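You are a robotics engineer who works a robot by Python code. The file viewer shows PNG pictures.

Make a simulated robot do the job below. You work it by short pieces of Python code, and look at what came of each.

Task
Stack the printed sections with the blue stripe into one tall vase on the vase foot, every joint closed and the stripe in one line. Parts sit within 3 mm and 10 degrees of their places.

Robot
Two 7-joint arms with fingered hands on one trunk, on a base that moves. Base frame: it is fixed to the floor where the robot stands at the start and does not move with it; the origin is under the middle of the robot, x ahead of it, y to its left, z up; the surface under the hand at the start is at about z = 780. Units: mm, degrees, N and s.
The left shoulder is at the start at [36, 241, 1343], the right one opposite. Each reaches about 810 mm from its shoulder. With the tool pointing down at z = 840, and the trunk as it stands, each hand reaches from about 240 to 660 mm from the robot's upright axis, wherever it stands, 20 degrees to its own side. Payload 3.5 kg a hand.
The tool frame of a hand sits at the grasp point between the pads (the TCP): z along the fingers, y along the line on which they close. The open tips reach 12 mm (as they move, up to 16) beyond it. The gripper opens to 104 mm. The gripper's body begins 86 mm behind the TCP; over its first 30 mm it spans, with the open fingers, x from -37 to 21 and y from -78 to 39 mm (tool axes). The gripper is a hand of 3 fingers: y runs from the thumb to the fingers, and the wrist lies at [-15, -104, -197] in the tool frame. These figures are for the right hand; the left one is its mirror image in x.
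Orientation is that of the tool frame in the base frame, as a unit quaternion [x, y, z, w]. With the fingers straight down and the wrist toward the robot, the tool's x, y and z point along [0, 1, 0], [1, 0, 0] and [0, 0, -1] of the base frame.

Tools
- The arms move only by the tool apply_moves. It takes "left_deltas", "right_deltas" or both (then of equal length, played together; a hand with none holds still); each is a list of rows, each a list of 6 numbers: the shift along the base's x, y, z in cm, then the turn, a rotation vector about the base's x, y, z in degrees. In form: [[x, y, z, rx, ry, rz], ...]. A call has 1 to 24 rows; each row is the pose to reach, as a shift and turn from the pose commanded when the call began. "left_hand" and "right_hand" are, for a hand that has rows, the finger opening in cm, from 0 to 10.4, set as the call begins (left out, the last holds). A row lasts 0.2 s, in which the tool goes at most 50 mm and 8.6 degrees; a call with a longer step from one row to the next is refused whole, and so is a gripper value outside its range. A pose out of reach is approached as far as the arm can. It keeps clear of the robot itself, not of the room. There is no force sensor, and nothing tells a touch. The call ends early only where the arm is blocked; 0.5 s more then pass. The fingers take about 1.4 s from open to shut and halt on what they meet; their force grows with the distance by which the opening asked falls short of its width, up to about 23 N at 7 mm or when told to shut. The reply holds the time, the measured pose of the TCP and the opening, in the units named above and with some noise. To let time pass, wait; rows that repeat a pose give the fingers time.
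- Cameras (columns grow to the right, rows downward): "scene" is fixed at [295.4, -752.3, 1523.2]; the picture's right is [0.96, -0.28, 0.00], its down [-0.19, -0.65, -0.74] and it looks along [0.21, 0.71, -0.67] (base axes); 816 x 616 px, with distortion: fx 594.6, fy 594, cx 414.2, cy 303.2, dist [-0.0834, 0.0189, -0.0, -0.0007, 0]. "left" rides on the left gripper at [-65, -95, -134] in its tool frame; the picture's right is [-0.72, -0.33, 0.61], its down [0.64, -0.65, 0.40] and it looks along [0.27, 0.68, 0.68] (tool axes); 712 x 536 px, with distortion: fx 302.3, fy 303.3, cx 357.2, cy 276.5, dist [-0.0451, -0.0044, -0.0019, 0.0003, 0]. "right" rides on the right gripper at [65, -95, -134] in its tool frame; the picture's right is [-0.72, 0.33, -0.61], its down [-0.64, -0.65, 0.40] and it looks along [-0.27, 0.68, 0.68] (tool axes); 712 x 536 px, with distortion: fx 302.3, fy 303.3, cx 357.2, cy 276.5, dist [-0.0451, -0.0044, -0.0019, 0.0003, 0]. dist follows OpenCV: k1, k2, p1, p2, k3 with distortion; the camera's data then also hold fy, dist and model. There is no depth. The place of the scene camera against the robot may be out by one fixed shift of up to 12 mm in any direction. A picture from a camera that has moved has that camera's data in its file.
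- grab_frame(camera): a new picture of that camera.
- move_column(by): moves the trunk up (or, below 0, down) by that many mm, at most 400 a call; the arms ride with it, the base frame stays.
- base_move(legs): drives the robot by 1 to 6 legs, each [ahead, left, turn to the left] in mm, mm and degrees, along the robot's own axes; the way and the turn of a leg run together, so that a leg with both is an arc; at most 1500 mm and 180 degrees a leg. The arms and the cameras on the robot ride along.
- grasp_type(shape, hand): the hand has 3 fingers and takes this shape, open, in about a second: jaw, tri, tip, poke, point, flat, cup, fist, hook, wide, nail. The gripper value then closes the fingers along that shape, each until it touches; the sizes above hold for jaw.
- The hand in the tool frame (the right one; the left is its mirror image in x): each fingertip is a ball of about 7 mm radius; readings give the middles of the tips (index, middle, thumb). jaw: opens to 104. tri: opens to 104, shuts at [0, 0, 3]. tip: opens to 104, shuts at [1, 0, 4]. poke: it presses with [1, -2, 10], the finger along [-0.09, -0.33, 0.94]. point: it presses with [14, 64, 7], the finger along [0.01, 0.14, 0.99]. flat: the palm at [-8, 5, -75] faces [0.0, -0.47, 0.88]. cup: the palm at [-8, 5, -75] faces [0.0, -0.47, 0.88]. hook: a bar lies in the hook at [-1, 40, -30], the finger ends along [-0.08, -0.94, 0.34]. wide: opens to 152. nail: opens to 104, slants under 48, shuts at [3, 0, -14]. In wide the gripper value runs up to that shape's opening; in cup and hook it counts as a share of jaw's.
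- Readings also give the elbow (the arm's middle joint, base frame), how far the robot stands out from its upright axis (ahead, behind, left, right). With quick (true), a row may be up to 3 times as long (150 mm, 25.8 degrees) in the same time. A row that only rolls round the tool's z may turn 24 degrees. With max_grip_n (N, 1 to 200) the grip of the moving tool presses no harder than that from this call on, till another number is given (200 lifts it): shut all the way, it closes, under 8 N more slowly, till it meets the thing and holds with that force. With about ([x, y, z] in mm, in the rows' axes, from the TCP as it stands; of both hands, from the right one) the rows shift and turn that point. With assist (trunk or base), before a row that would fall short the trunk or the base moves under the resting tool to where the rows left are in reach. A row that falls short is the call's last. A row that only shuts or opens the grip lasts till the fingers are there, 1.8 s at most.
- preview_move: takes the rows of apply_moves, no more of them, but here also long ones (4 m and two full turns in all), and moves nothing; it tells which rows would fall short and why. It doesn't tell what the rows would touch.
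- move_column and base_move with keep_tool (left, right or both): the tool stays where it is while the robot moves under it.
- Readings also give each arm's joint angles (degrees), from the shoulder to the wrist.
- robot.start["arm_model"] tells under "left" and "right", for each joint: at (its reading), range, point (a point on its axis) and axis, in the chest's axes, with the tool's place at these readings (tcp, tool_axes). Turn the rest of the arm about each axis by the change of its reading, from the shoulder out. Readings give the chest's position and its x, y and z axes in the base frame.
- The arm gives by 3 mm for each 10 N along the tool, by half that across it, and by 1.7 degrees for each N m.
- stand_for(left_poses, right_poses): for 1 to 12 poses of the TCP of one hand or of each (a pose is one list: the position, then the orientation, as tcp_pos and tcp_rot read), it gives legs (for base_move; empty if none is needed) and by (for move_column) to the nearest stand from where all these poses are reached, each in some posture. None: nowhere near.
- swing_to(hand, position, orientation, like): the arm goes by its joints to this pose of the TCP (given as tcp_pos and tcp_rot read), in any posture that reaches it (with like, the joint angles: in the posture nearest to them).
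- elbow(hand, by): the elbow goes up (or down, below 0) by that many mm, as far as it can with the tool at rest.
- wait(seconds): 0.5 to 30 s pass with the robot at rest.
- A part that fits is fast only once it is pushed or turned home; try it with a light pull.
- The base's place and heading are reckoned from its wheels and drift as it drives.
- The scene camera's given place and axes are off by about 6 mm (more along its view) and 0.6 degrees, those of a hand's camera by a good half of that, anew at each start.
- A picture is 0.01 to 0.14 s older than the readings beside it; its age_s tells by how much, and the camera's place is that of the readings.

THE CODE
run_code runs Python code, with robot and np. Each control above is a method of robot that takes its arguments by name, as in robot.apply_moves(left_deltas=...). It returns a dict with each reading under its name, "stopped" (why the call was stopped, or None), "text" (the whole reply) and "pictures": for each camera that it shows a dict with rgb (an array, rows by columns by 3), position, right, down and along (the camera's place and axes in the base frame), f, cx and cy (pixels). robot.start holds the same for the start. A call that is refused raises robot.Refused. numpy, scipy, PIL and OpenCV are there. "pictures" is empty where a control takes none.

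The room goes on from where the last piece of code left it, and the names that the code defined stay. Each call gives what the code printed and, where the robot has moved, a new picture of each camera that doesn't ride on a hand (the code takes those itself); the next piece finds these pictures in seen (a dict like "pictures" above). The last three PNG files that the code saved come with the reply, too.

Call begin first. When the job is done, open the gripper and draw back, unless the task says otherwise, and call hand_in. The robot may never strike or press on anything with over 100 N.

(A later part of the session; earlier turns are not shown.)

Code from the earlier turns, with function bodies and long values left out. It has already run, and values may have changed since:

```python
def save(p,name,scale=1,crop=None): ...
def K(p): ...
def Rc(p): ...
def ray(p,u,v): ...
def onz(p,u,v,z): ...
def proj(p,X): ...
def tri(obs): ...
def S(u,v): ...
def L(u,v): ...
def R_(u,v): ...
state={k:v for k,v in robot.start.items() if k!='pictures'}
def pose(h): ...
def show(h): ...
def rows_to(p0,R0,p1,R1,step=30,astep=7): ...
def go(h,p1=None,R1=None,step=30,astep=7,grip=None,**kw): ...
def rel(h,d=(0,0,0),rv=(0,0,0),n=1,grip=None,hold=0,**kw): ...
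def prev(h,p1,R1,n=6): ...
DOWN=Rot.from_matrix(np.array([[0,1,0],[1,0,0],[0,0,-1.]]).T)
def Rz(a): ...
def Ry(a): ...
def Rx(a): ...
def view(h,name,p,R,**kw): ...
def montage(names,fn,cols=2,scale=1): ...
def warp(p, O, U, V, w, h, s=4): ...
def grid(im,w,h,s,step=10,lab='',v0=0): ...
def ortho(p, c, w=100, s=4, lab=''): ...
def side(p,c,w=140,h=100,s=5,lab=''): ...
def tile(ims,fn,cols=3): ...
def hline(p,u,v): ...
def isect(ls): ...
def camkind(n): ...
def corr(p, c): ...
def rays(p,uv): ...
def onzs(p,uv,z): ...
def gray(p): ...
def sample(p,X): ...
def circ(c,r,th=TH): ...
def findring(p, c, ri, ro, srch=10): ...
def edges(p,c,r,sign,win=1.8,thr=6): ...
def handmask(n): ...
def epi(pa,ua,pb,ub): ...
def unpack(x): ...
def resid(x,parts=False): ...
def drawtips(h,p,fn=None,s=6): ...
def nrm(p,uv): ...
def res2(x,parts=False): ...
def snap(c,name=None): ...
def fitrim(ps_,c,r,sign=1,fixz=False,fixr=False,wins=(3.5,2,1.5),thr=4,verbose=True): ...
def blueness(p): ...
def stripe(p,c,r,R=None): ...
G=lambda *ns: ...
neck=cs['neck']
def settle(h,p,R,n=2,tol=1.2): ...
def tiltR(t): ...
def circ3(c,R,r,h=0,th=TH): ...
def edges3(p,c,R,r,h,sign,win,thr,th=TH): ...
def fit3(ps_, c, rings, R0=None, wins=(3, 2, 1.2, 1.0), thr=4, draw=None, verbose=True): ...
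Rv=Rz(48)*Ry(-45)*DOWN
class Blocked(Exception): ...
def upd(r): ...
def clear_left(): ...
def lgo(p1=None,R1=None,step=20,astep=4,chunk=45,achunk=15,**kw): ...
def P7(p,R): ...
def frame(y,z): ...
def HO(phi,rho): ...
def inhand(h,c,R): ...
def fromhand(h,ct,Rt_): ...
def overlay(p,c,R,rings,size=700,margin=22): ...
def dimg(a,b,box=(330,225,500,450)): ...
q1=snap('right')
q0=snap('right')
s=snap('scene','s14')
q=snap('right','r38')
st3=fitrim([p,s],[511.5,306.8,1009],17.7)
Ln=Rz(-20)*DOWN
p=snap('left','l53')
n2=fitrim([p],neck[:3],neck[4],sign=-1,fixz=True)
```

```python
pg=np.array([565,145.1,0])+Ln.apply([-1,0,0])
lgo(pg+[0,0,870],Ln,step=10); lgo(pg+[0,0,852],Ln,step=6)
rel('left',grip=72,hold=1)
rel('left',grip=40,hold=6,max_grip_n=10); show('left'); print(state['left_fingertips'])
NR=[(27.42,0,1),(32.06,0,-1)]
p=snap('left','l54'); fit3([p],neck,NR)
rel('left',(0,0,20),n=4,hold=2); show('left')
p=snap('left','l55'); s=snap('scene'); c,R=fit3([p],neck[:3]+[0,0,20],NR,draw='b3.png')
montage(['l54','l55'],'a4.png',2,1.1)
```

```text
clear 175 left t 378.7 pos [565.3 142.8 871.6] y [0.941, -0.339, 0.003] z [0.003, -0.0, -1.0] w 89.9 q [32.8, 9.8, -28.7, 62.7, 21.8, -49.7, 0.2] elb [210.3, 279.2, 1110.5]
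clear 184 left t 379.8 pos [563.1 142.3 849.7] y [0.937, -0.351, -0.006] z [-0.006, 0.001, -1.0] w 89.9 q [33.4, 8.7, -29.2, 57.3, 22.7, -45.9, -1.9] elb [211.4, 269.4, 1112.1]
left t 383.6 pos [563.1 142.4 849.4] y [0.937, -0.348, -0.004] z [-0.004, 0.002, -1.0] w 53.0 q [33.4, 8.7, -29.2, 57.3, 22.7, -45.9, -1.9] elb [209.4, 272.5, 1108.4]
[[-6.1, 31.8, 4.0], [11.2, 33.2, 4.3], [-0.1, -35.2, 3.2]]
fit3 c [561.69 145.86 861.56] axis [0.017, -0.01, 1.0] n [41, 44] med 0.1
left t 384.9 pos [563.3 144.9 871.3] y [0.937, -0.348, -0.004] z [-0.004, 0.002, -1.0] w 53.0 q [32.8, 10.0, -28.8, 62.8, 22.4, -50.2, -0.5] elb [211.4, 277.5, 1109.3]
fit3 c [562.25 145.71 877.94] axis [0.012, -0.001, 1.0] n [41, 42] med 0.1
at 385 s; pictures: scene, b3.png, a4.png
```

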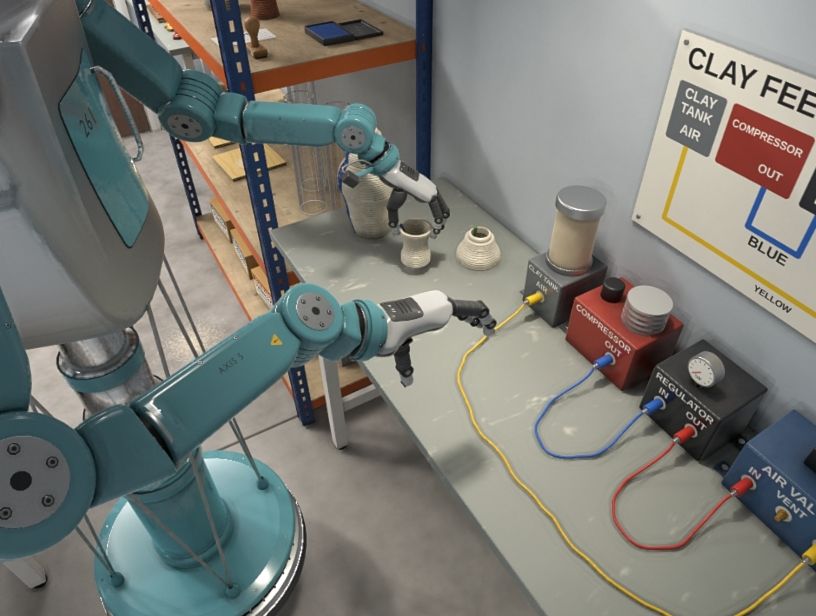

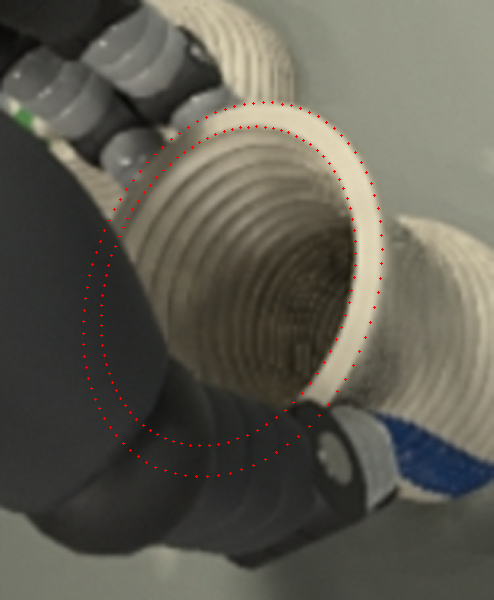

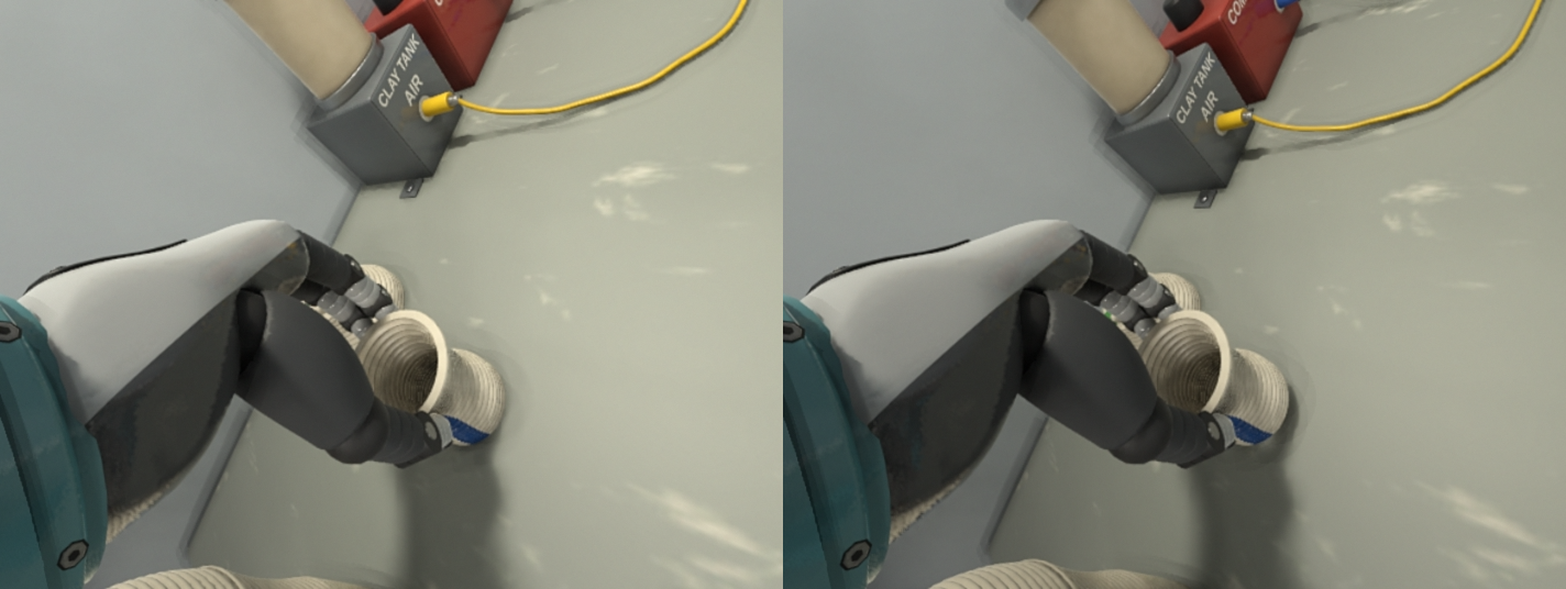

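```python
lgo([555,135,1000],Rz(-10)*DOWN,step=15)
upd(robot.move_column(by=70,keep_tool='both'))
lgo([545,150,1110],Rz(5)*DOWN,step=15)
upd(robot.elbow(hand='left',by=-30))
Lp=Rz(12)*DOWN
lgo([513,306.5,1110],Lp,step=12,chunk=35)
lgo([513,306.5,1088],Lp,step=8)
go('right',[470,-100,1030],Rz(25)*Ry(-35)*DOWN)
view('right','r39',[515,110,1000],Rv)
p=snap('left','l56'); s=snap('scene','s15')
t,_=pose('left'); c,R=fit3([p],t+[-1,0,8],NR); c,R=fit3([p,s],c,NR,R0=R,draw='b4.png'); print('bottom',c+R.apply([0,0,-76.5]))
tile([side(x,[512,307,1040],110,130,6) for x in G('r39','s15')],'a5.png',2)
tile([ortho(p,[512,307,1018],100,6)],'c5.png',1)
```

```text
clear 157 left t 388.2 pos [ 557.7  134.9 1002.2] y [0.984, -0.178, -0.011] z [-0.012, -0.002, -1.0] w 52.3 q [36.0, 12.5, -29.3, 88.1, 15.4, -77.1, 19.4] elb [222.0, 293.7, 1121.4]
clear 153 left t 393.0 pos [ 543.9  151.5 1109.4] y [0.996, 0.086, -0.004] z [-0.004, 0.001, -1.0] w 52.0 q [37.2, 13.3, -31.2, 94.1, 8.4, -88.3, 35.4] elb [221.9, 298.3, 1199.7]
elbow lowered [176.3, 293.4, 1164.8]
clear 136 left t 400.1 pos [ 513.6  307.6 1110.7] y [0.978, 0.207, 0.003] z [0.003, -0.003, -1.0] w 52.0 q [23.9, 14.2, -1.0, 103.8, 6.5, -90.1, 13.9] elb [162.7, 314.1, 1167.4]
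clear 139 left t 401.1 pos [ 510.8  305.3 1086.3] y [0.978, 0.207, 0.001] z [0.002, -0.001, -1.0] w 52.0 q [21.2, 13.8, -1.2, 102.5, 5.7, -86.2, 14.2] elb [156.1, 312.2, 1160.2]
right t 405.5 pos [512.2 108.9 998.4] y [0.471, 0.526, 0.708] z [0.478, 0.523, -0.706] w 103.0 q [26.5, 0.1, -48.0, 56.7, -29.9, 10.4, 47.4] elb [172.3, -221.4, 1160.4]
fit3 c [ 508.65  305.65 1093.96] axis [0.008, -0.004, 1.0] n [52, 51] med 0.19
fit3 c [ 508.14  305.3  1094.7 ] axis [0.012, -0.001, 1.0] n [52, 50, 59, 63] med 0.09
bottom [ 507.23  305.36 1018.21]
at 405 s; pictures: scene, b4.png, a5.png, c5.png
```

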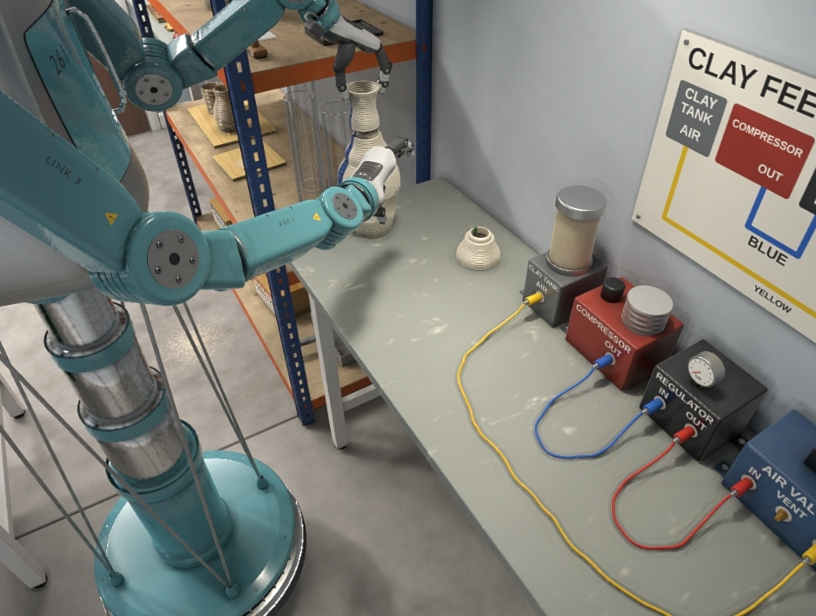

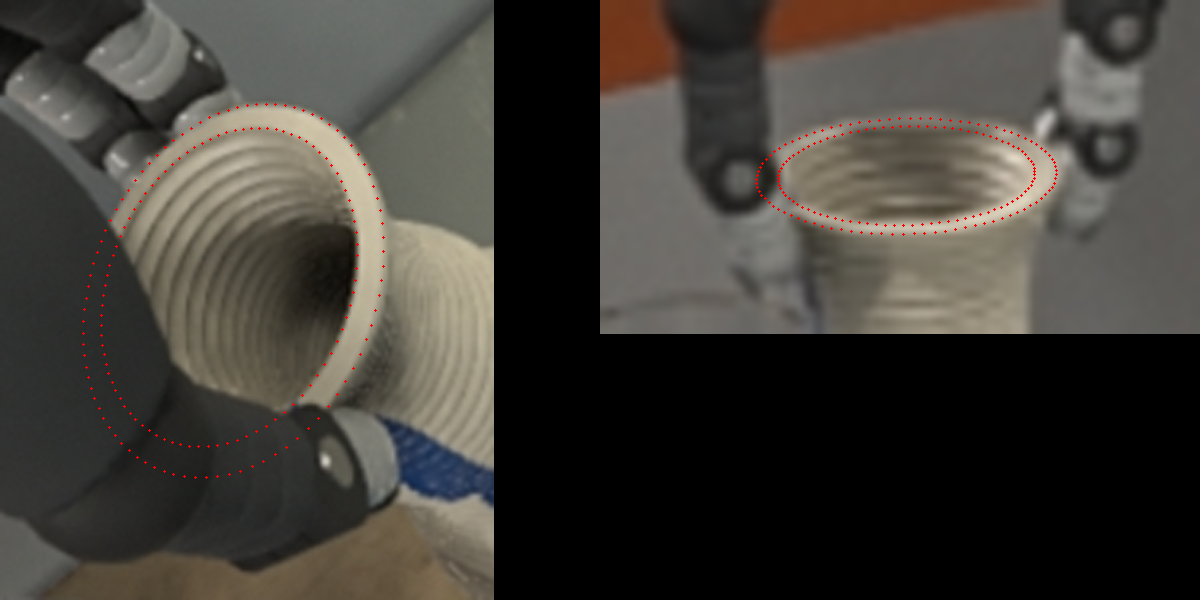

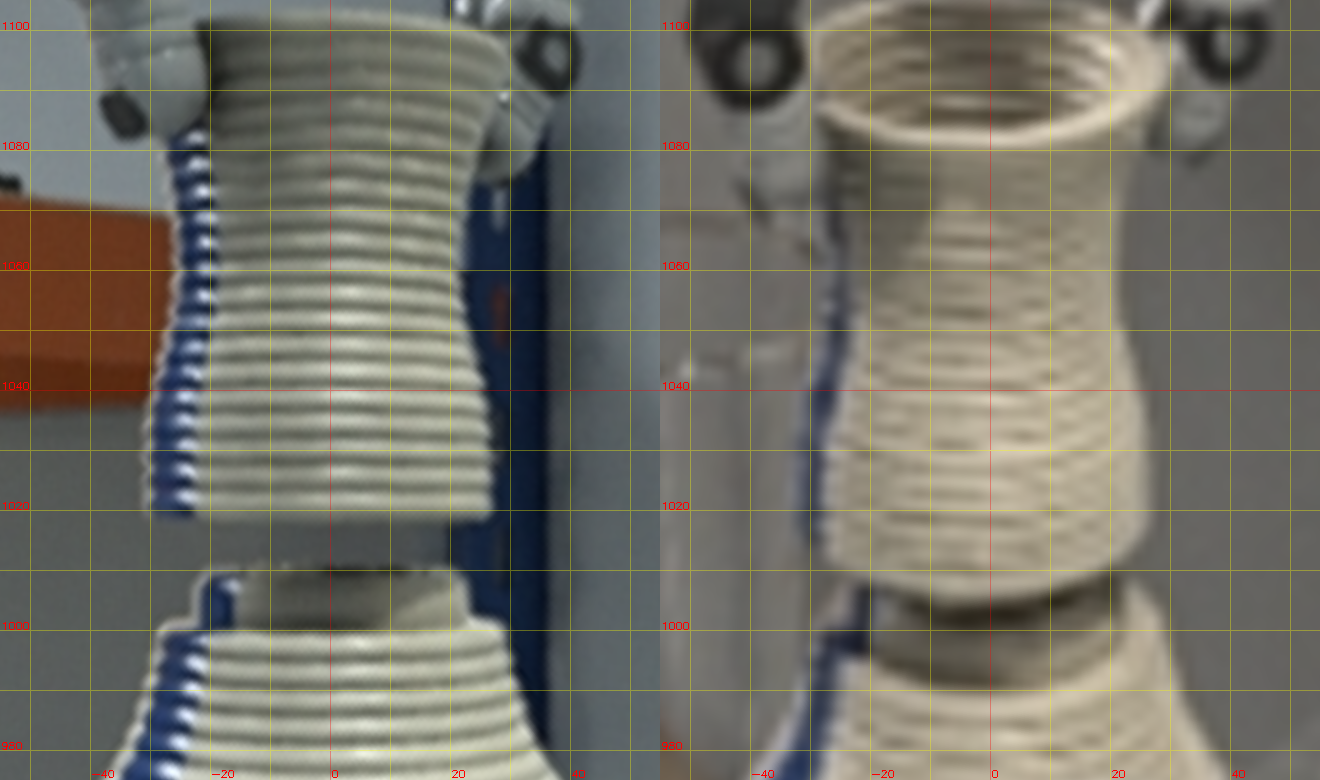

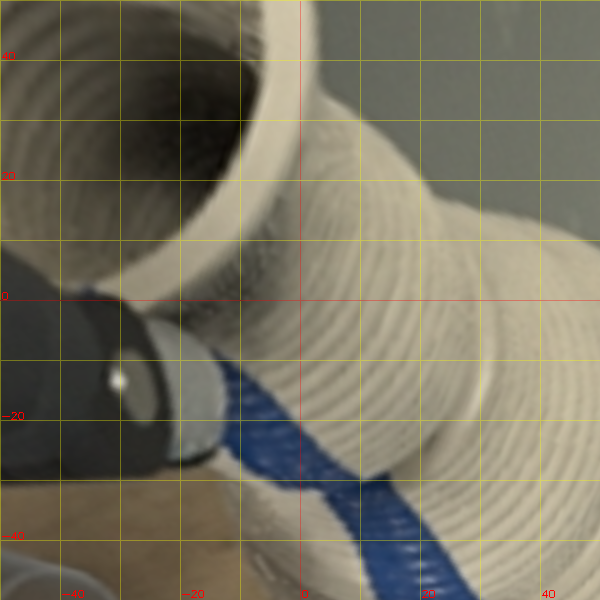

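```python
rel('left',(3.3,1.0,-7),(0,-0.5,0),n=5,hold=3,about=[-2,0,-68]); show('left')
q0=snap('right'); s=snap('scene'); p=snap('left','l57')
tile([side(x,[512,307,1020],100,100,6) for x in(q0,s)]+[ortho(p,[512,307,1005],100,6)],'a6.png',3)
```

```text
left t 407.1 pos [ 514.1  307.7 1080.5] y [0.979, 0.205, 0.009] z [0.01, -0.003, -1.0] w 52.1 q [21.1, 13.7, -1.0, 101.0, 5.9, -84.1, 14.0] elb [151.7, 313.7, 1159.8]
at 407 s; pictures: scene, a6.png
```

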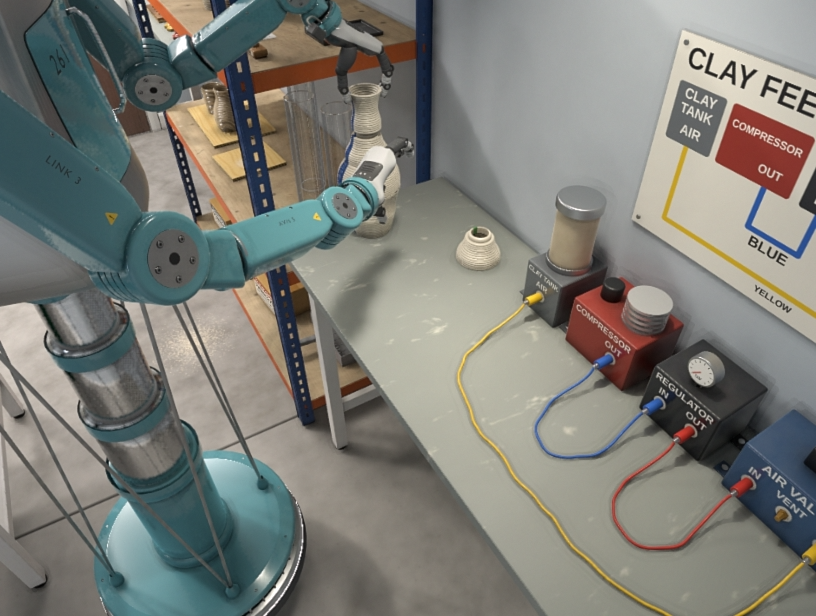

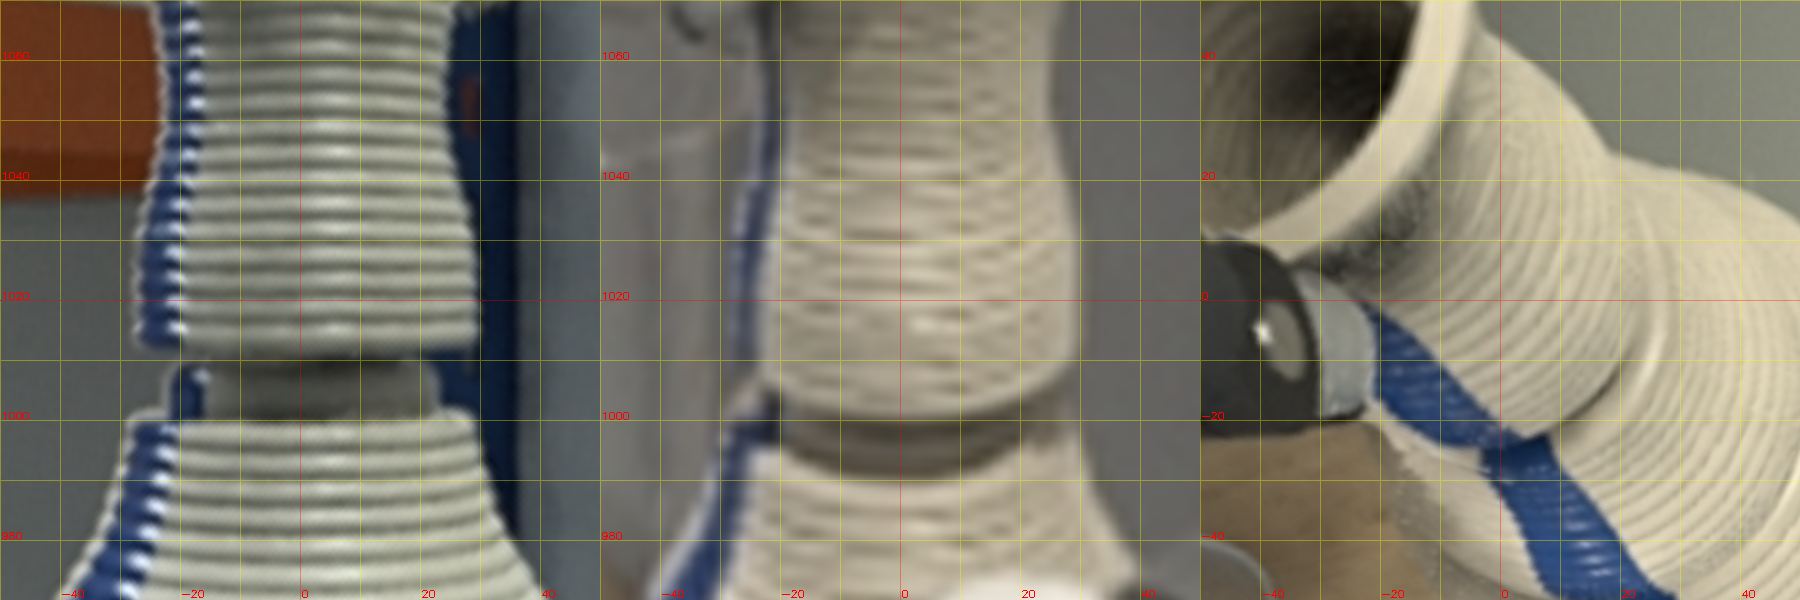

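```python
rel('left',(-0.6,0,-2),n=2,hold=1)
rel('left',(0,0,-8),n=6,hold=3); show('left')
q0=snap('right'); s=snap('scene'); p=snap('left','l58')
tile([side(q0,[512,307,1005],80,70,10),ortho(p,[512,307,1001],90,9)],'a7.png',2)
```

```text
left t 409.7 pos [ 515.1  307.2 1070. ] y [0.979, 0.205, 0.009] z [0.01, -0.003, -1.0] w 52.3 q [20.1, 13.6, -1.1, 100.1, 5.7, -82.2, 14.1] elb [147.9, 311.4, 1158.3]
at 410 s; pictures: scene, a7.png
```

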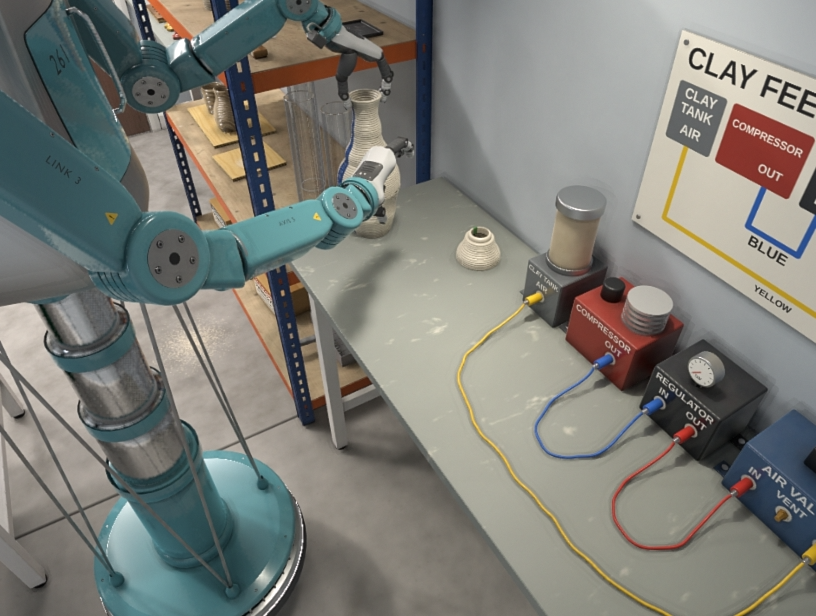

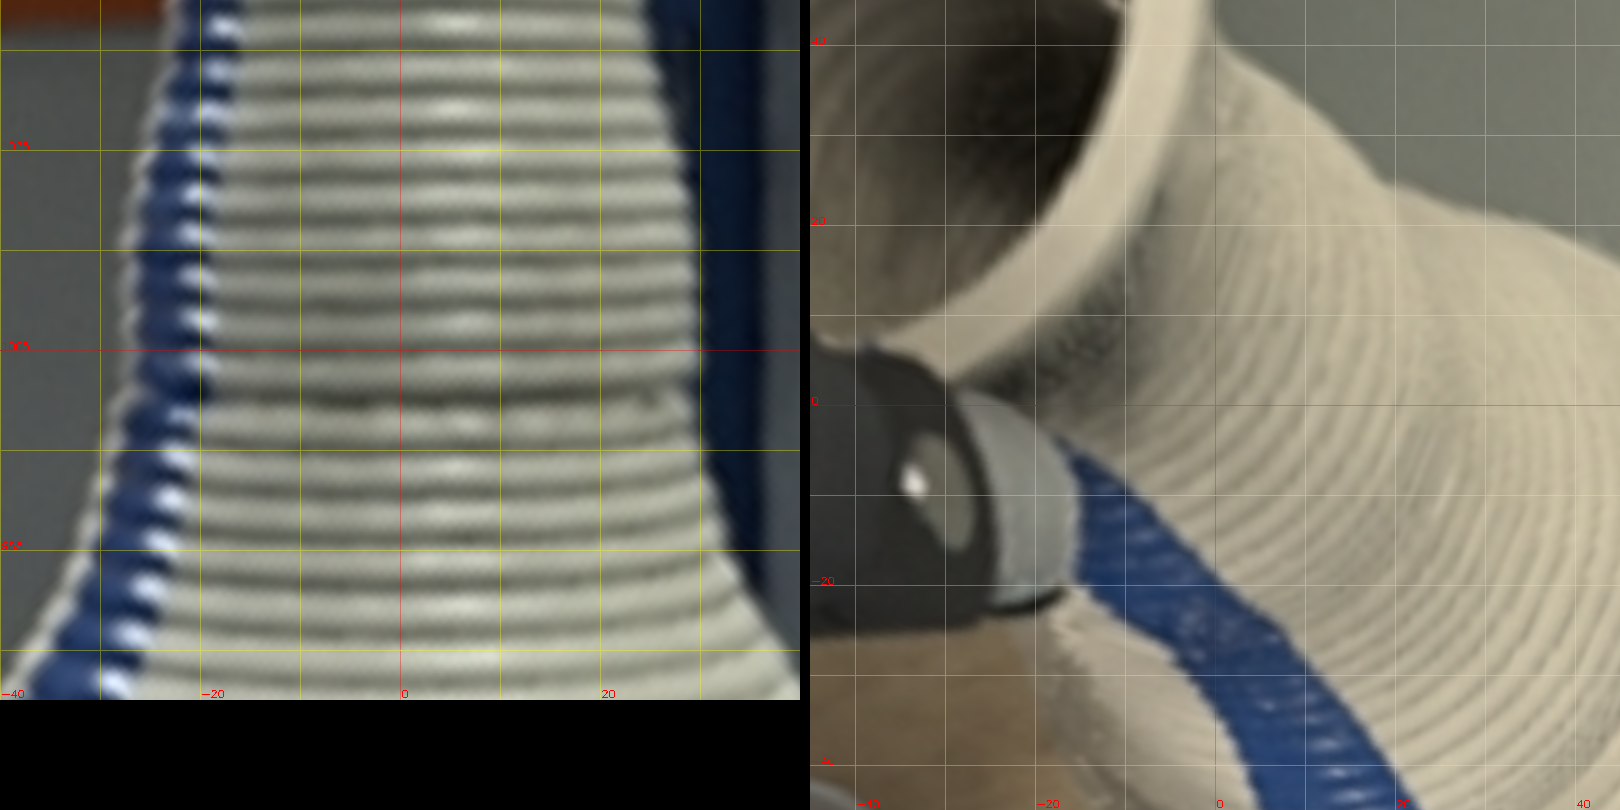

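```python
rel('left',(-0.3,0,-1.0),(0,0,-1.2),n=2,hold=2,about=[-2,0,-68])
rel('left',grip=66,hold=3)
rel('left',grip=90,hold=2)
rel('left',(0,0,45),n=6); show('left')
lgo([505,295,1135],Rz(10)*DOWN)
p=snap('left','l59'); s=snap('scene','s16'); q=snap('right','r40')
c,R=fit3([p,s],[512.5,307,1076],NR,draw='b8.png'); print(stripe(p,c,30))
tile([side(q,[512,307,980],160,230,5)],'a8.png',1); save(p,'c8.png',1.5)
```

```text
left t 415.3 pos [ 514.9  306.9 1115.1] y [0.981, 0.191, 0.008] z [0.009, -0.002, -1.0] w 89.5 q [24.2, 14.6, -0.7, 104.0, 7.5, -90.1, 13.2] elb [166.3, 317.2, 1171.4]
elbow lowered [171.5, 277.2, 1160.8]
clear 147 left t 417.1 pos [ 506.  296. 1136.] y [0.985, 0.175, 0.005] z [0.003, 0.01, -1.0] w 89.5 q [25.3, 12.0, -0.1, 108.0, 5.3, -95.5, 11.0] elb [172.9, 303.2, 1166.8]
fit3 c [ 513.26  307.82 1077.21] axis [0.004, 0.004, 1.0] n [73, 71, 75, 85] med 0.08
(np.float64(-174.4), 26.25)
at 417 s; pictures: scene, b8.png, a8.png, c8.png
```

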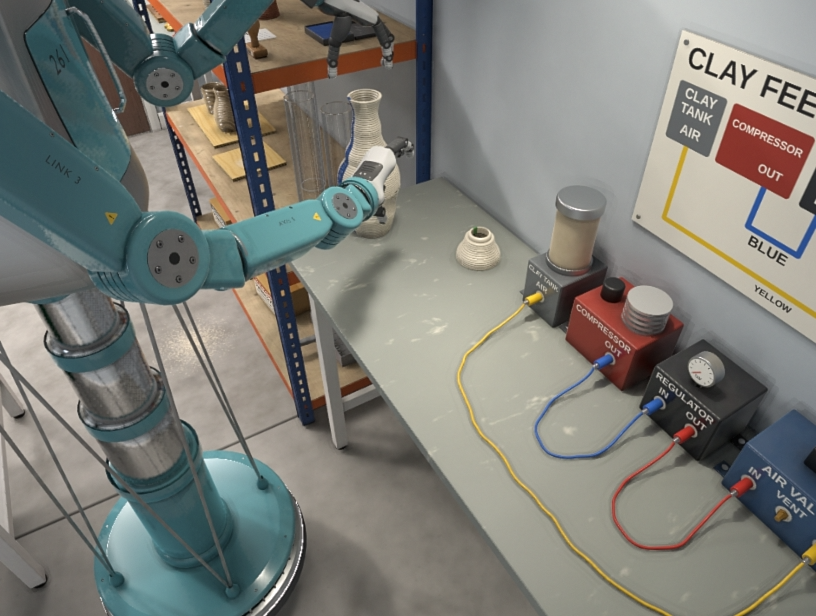

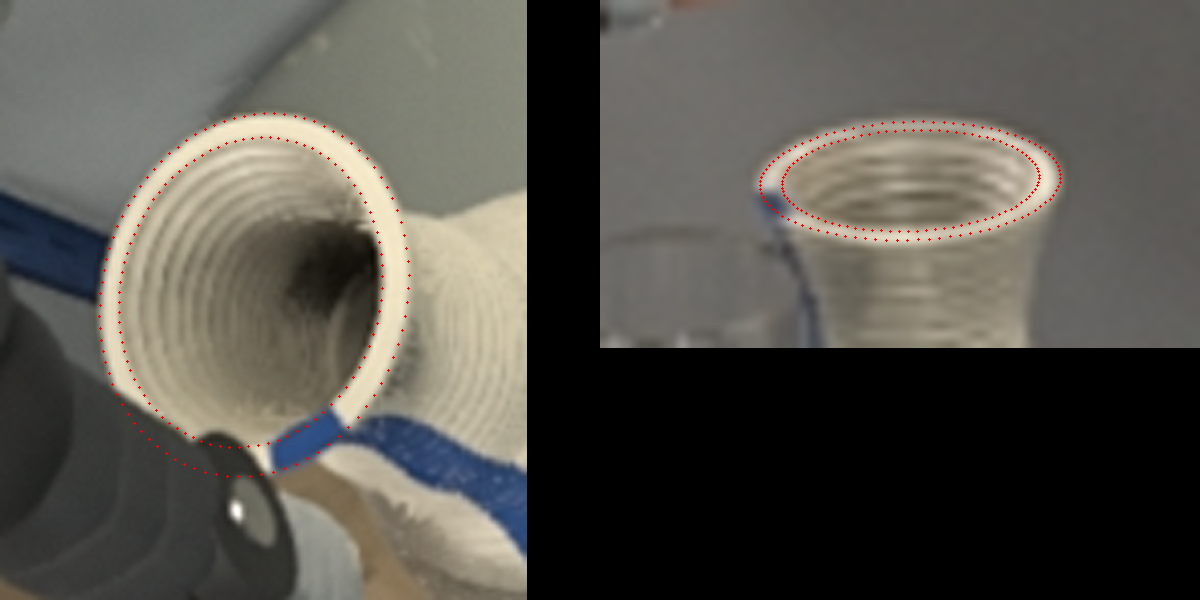

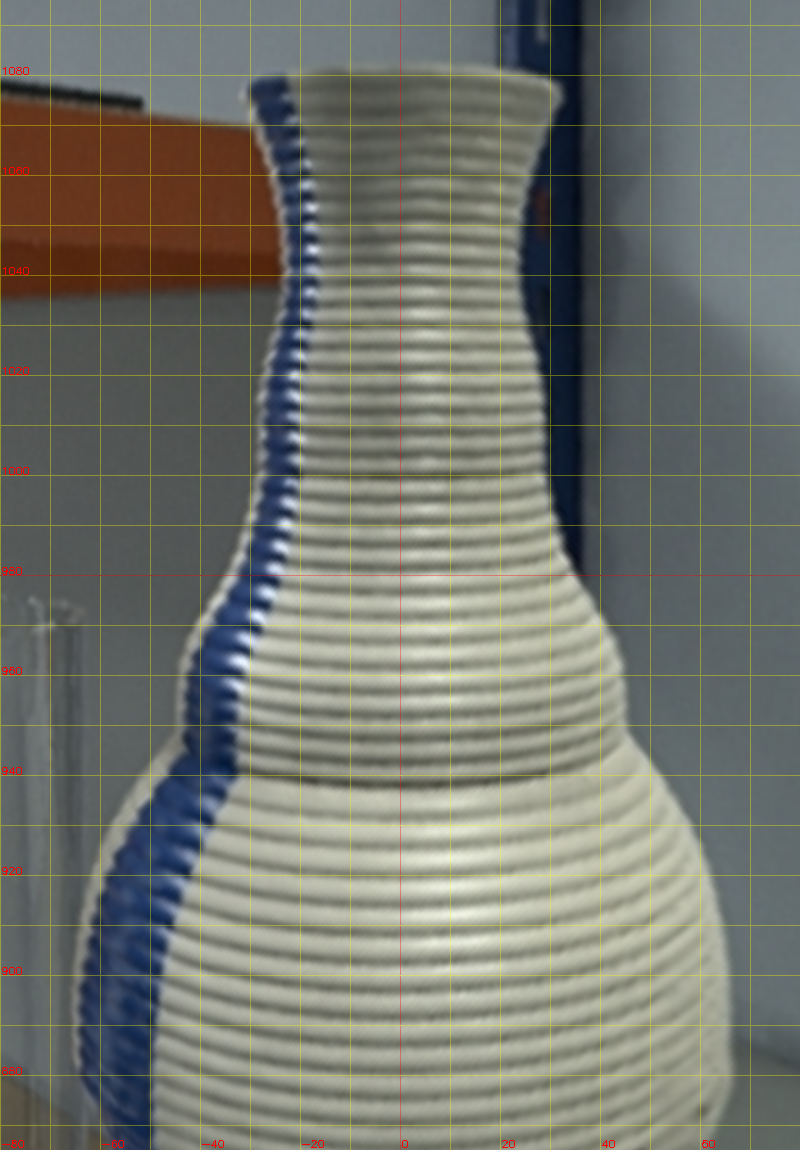

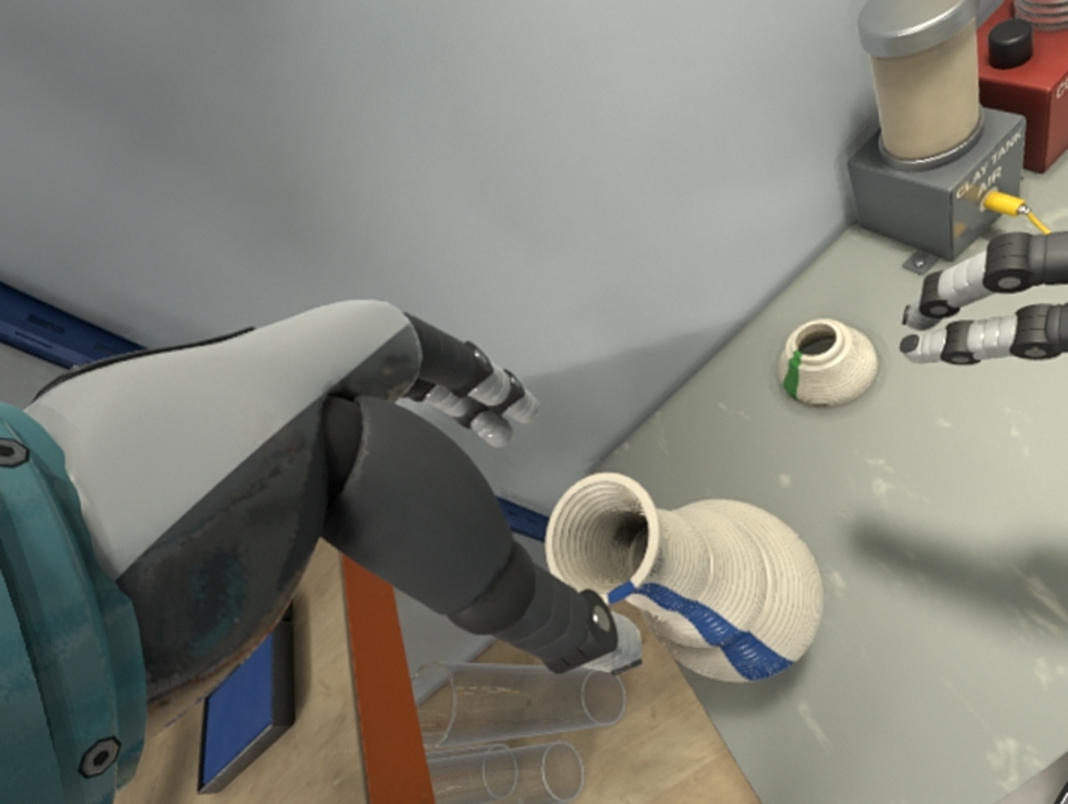

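```python
go('right',[480,20,980],Rv); upd(robot.wait(seconds=0.6)); q=snap('right','r41')
go('right',[470,-100,1030],Rz(25)*Ry(-35)*DOWN)
go('right',[470,-290,1040],Rz(5)*Ry(-20)*DOWN); show('right')
lgo([500,230,1150],Rz(5)*DOWN,grip=104)
lgo([440,110,1130],Rz(0)*DOWN)
upd(robot.wait(seconds=2))
s=snap('scene','s17'); p=snap('left','l60')
c,R=fit3([s],[513,307.5,1077],NR)
print('green now',fitrim(G('s17','l60'),[695,143,841],18),'green before',fitrim(G('s1','l2','l4'),[695,143,841],18))
tile([side(q,[512,307,925],160,330,3.5),side(s,[512,307,925],160,330,3.5)],'a9.png',2)
```

```text
right t 422.1 pos [ 469.2 -287.7 1035.7] y [0.935, 0.085, 0.343] z [0.342, 0.029, -0.939] w 103.0 q [13.3, 55.7, -41.9, 111.0, -0.2, -40.7, 62.5] elb [86.8, -479.3, 1247.6]
clear 158 left t 423.7 pos [ 500.3  229.3 1148.8] y [0.996, 0.086, -0.0] z [0.0, -0.003, -1.0] w 102.7 q [27.9, 13.2, -11.5, 110.7, 8.0, -98.6, 19.0] elb [186.4, 304.4, 1177.5]
clear 181 left t 426.8 pos [ 440.   108.2 1131. ] y [1.0, 0.0, -0.001] z [-0.001, 0.004, -1.0] w 102.7 q [26.8, 11.9, -34.2, 118.9, 3.3, -103.1, 36.6] elb [178.2, 286.3, 1166.8]
fit3 c [ 518.72  335.21 1065.95] axis [-0.012, -0.021, 1.0] n [66, 60] med 0.07
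rim [694.3  140.75 841.74  16.97] n [89, 86] med 0.48
rim [694.44 141.72 841.36  17.62] n [90, 90, 86] med 0.24
green now [694.3  140.75 841.74  16.97] green before [694.44 141.72 841.36  17.62]
at 429 s; pictures: scene, a9.png
```

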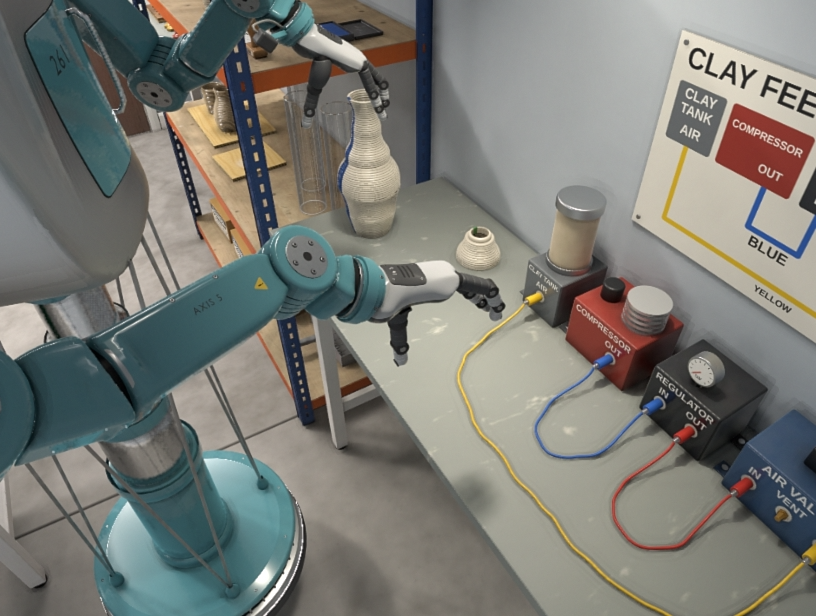

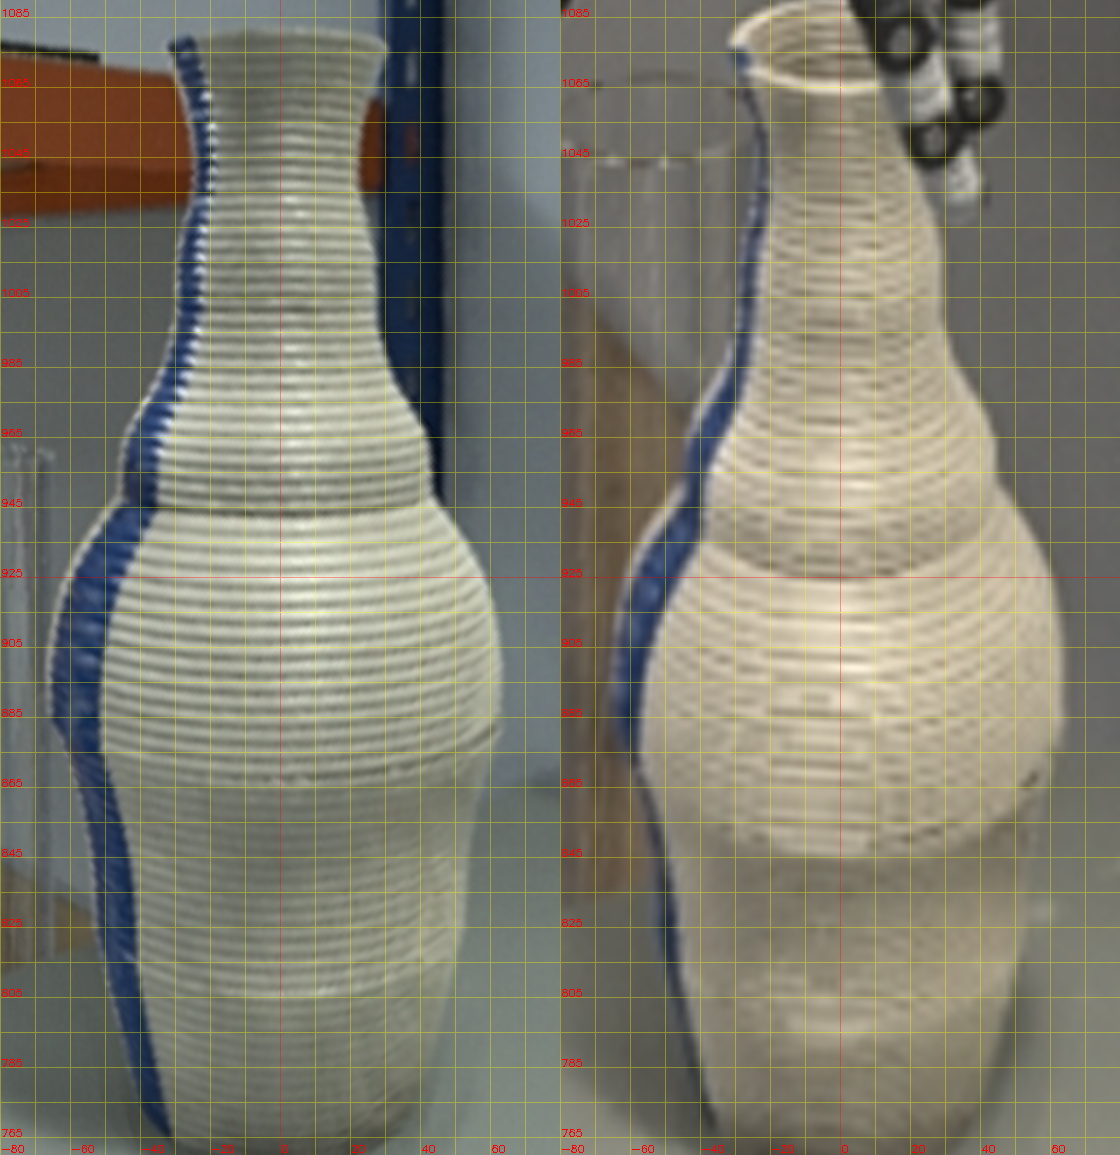

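Request:
hand_in()

```text
Handed in.
```

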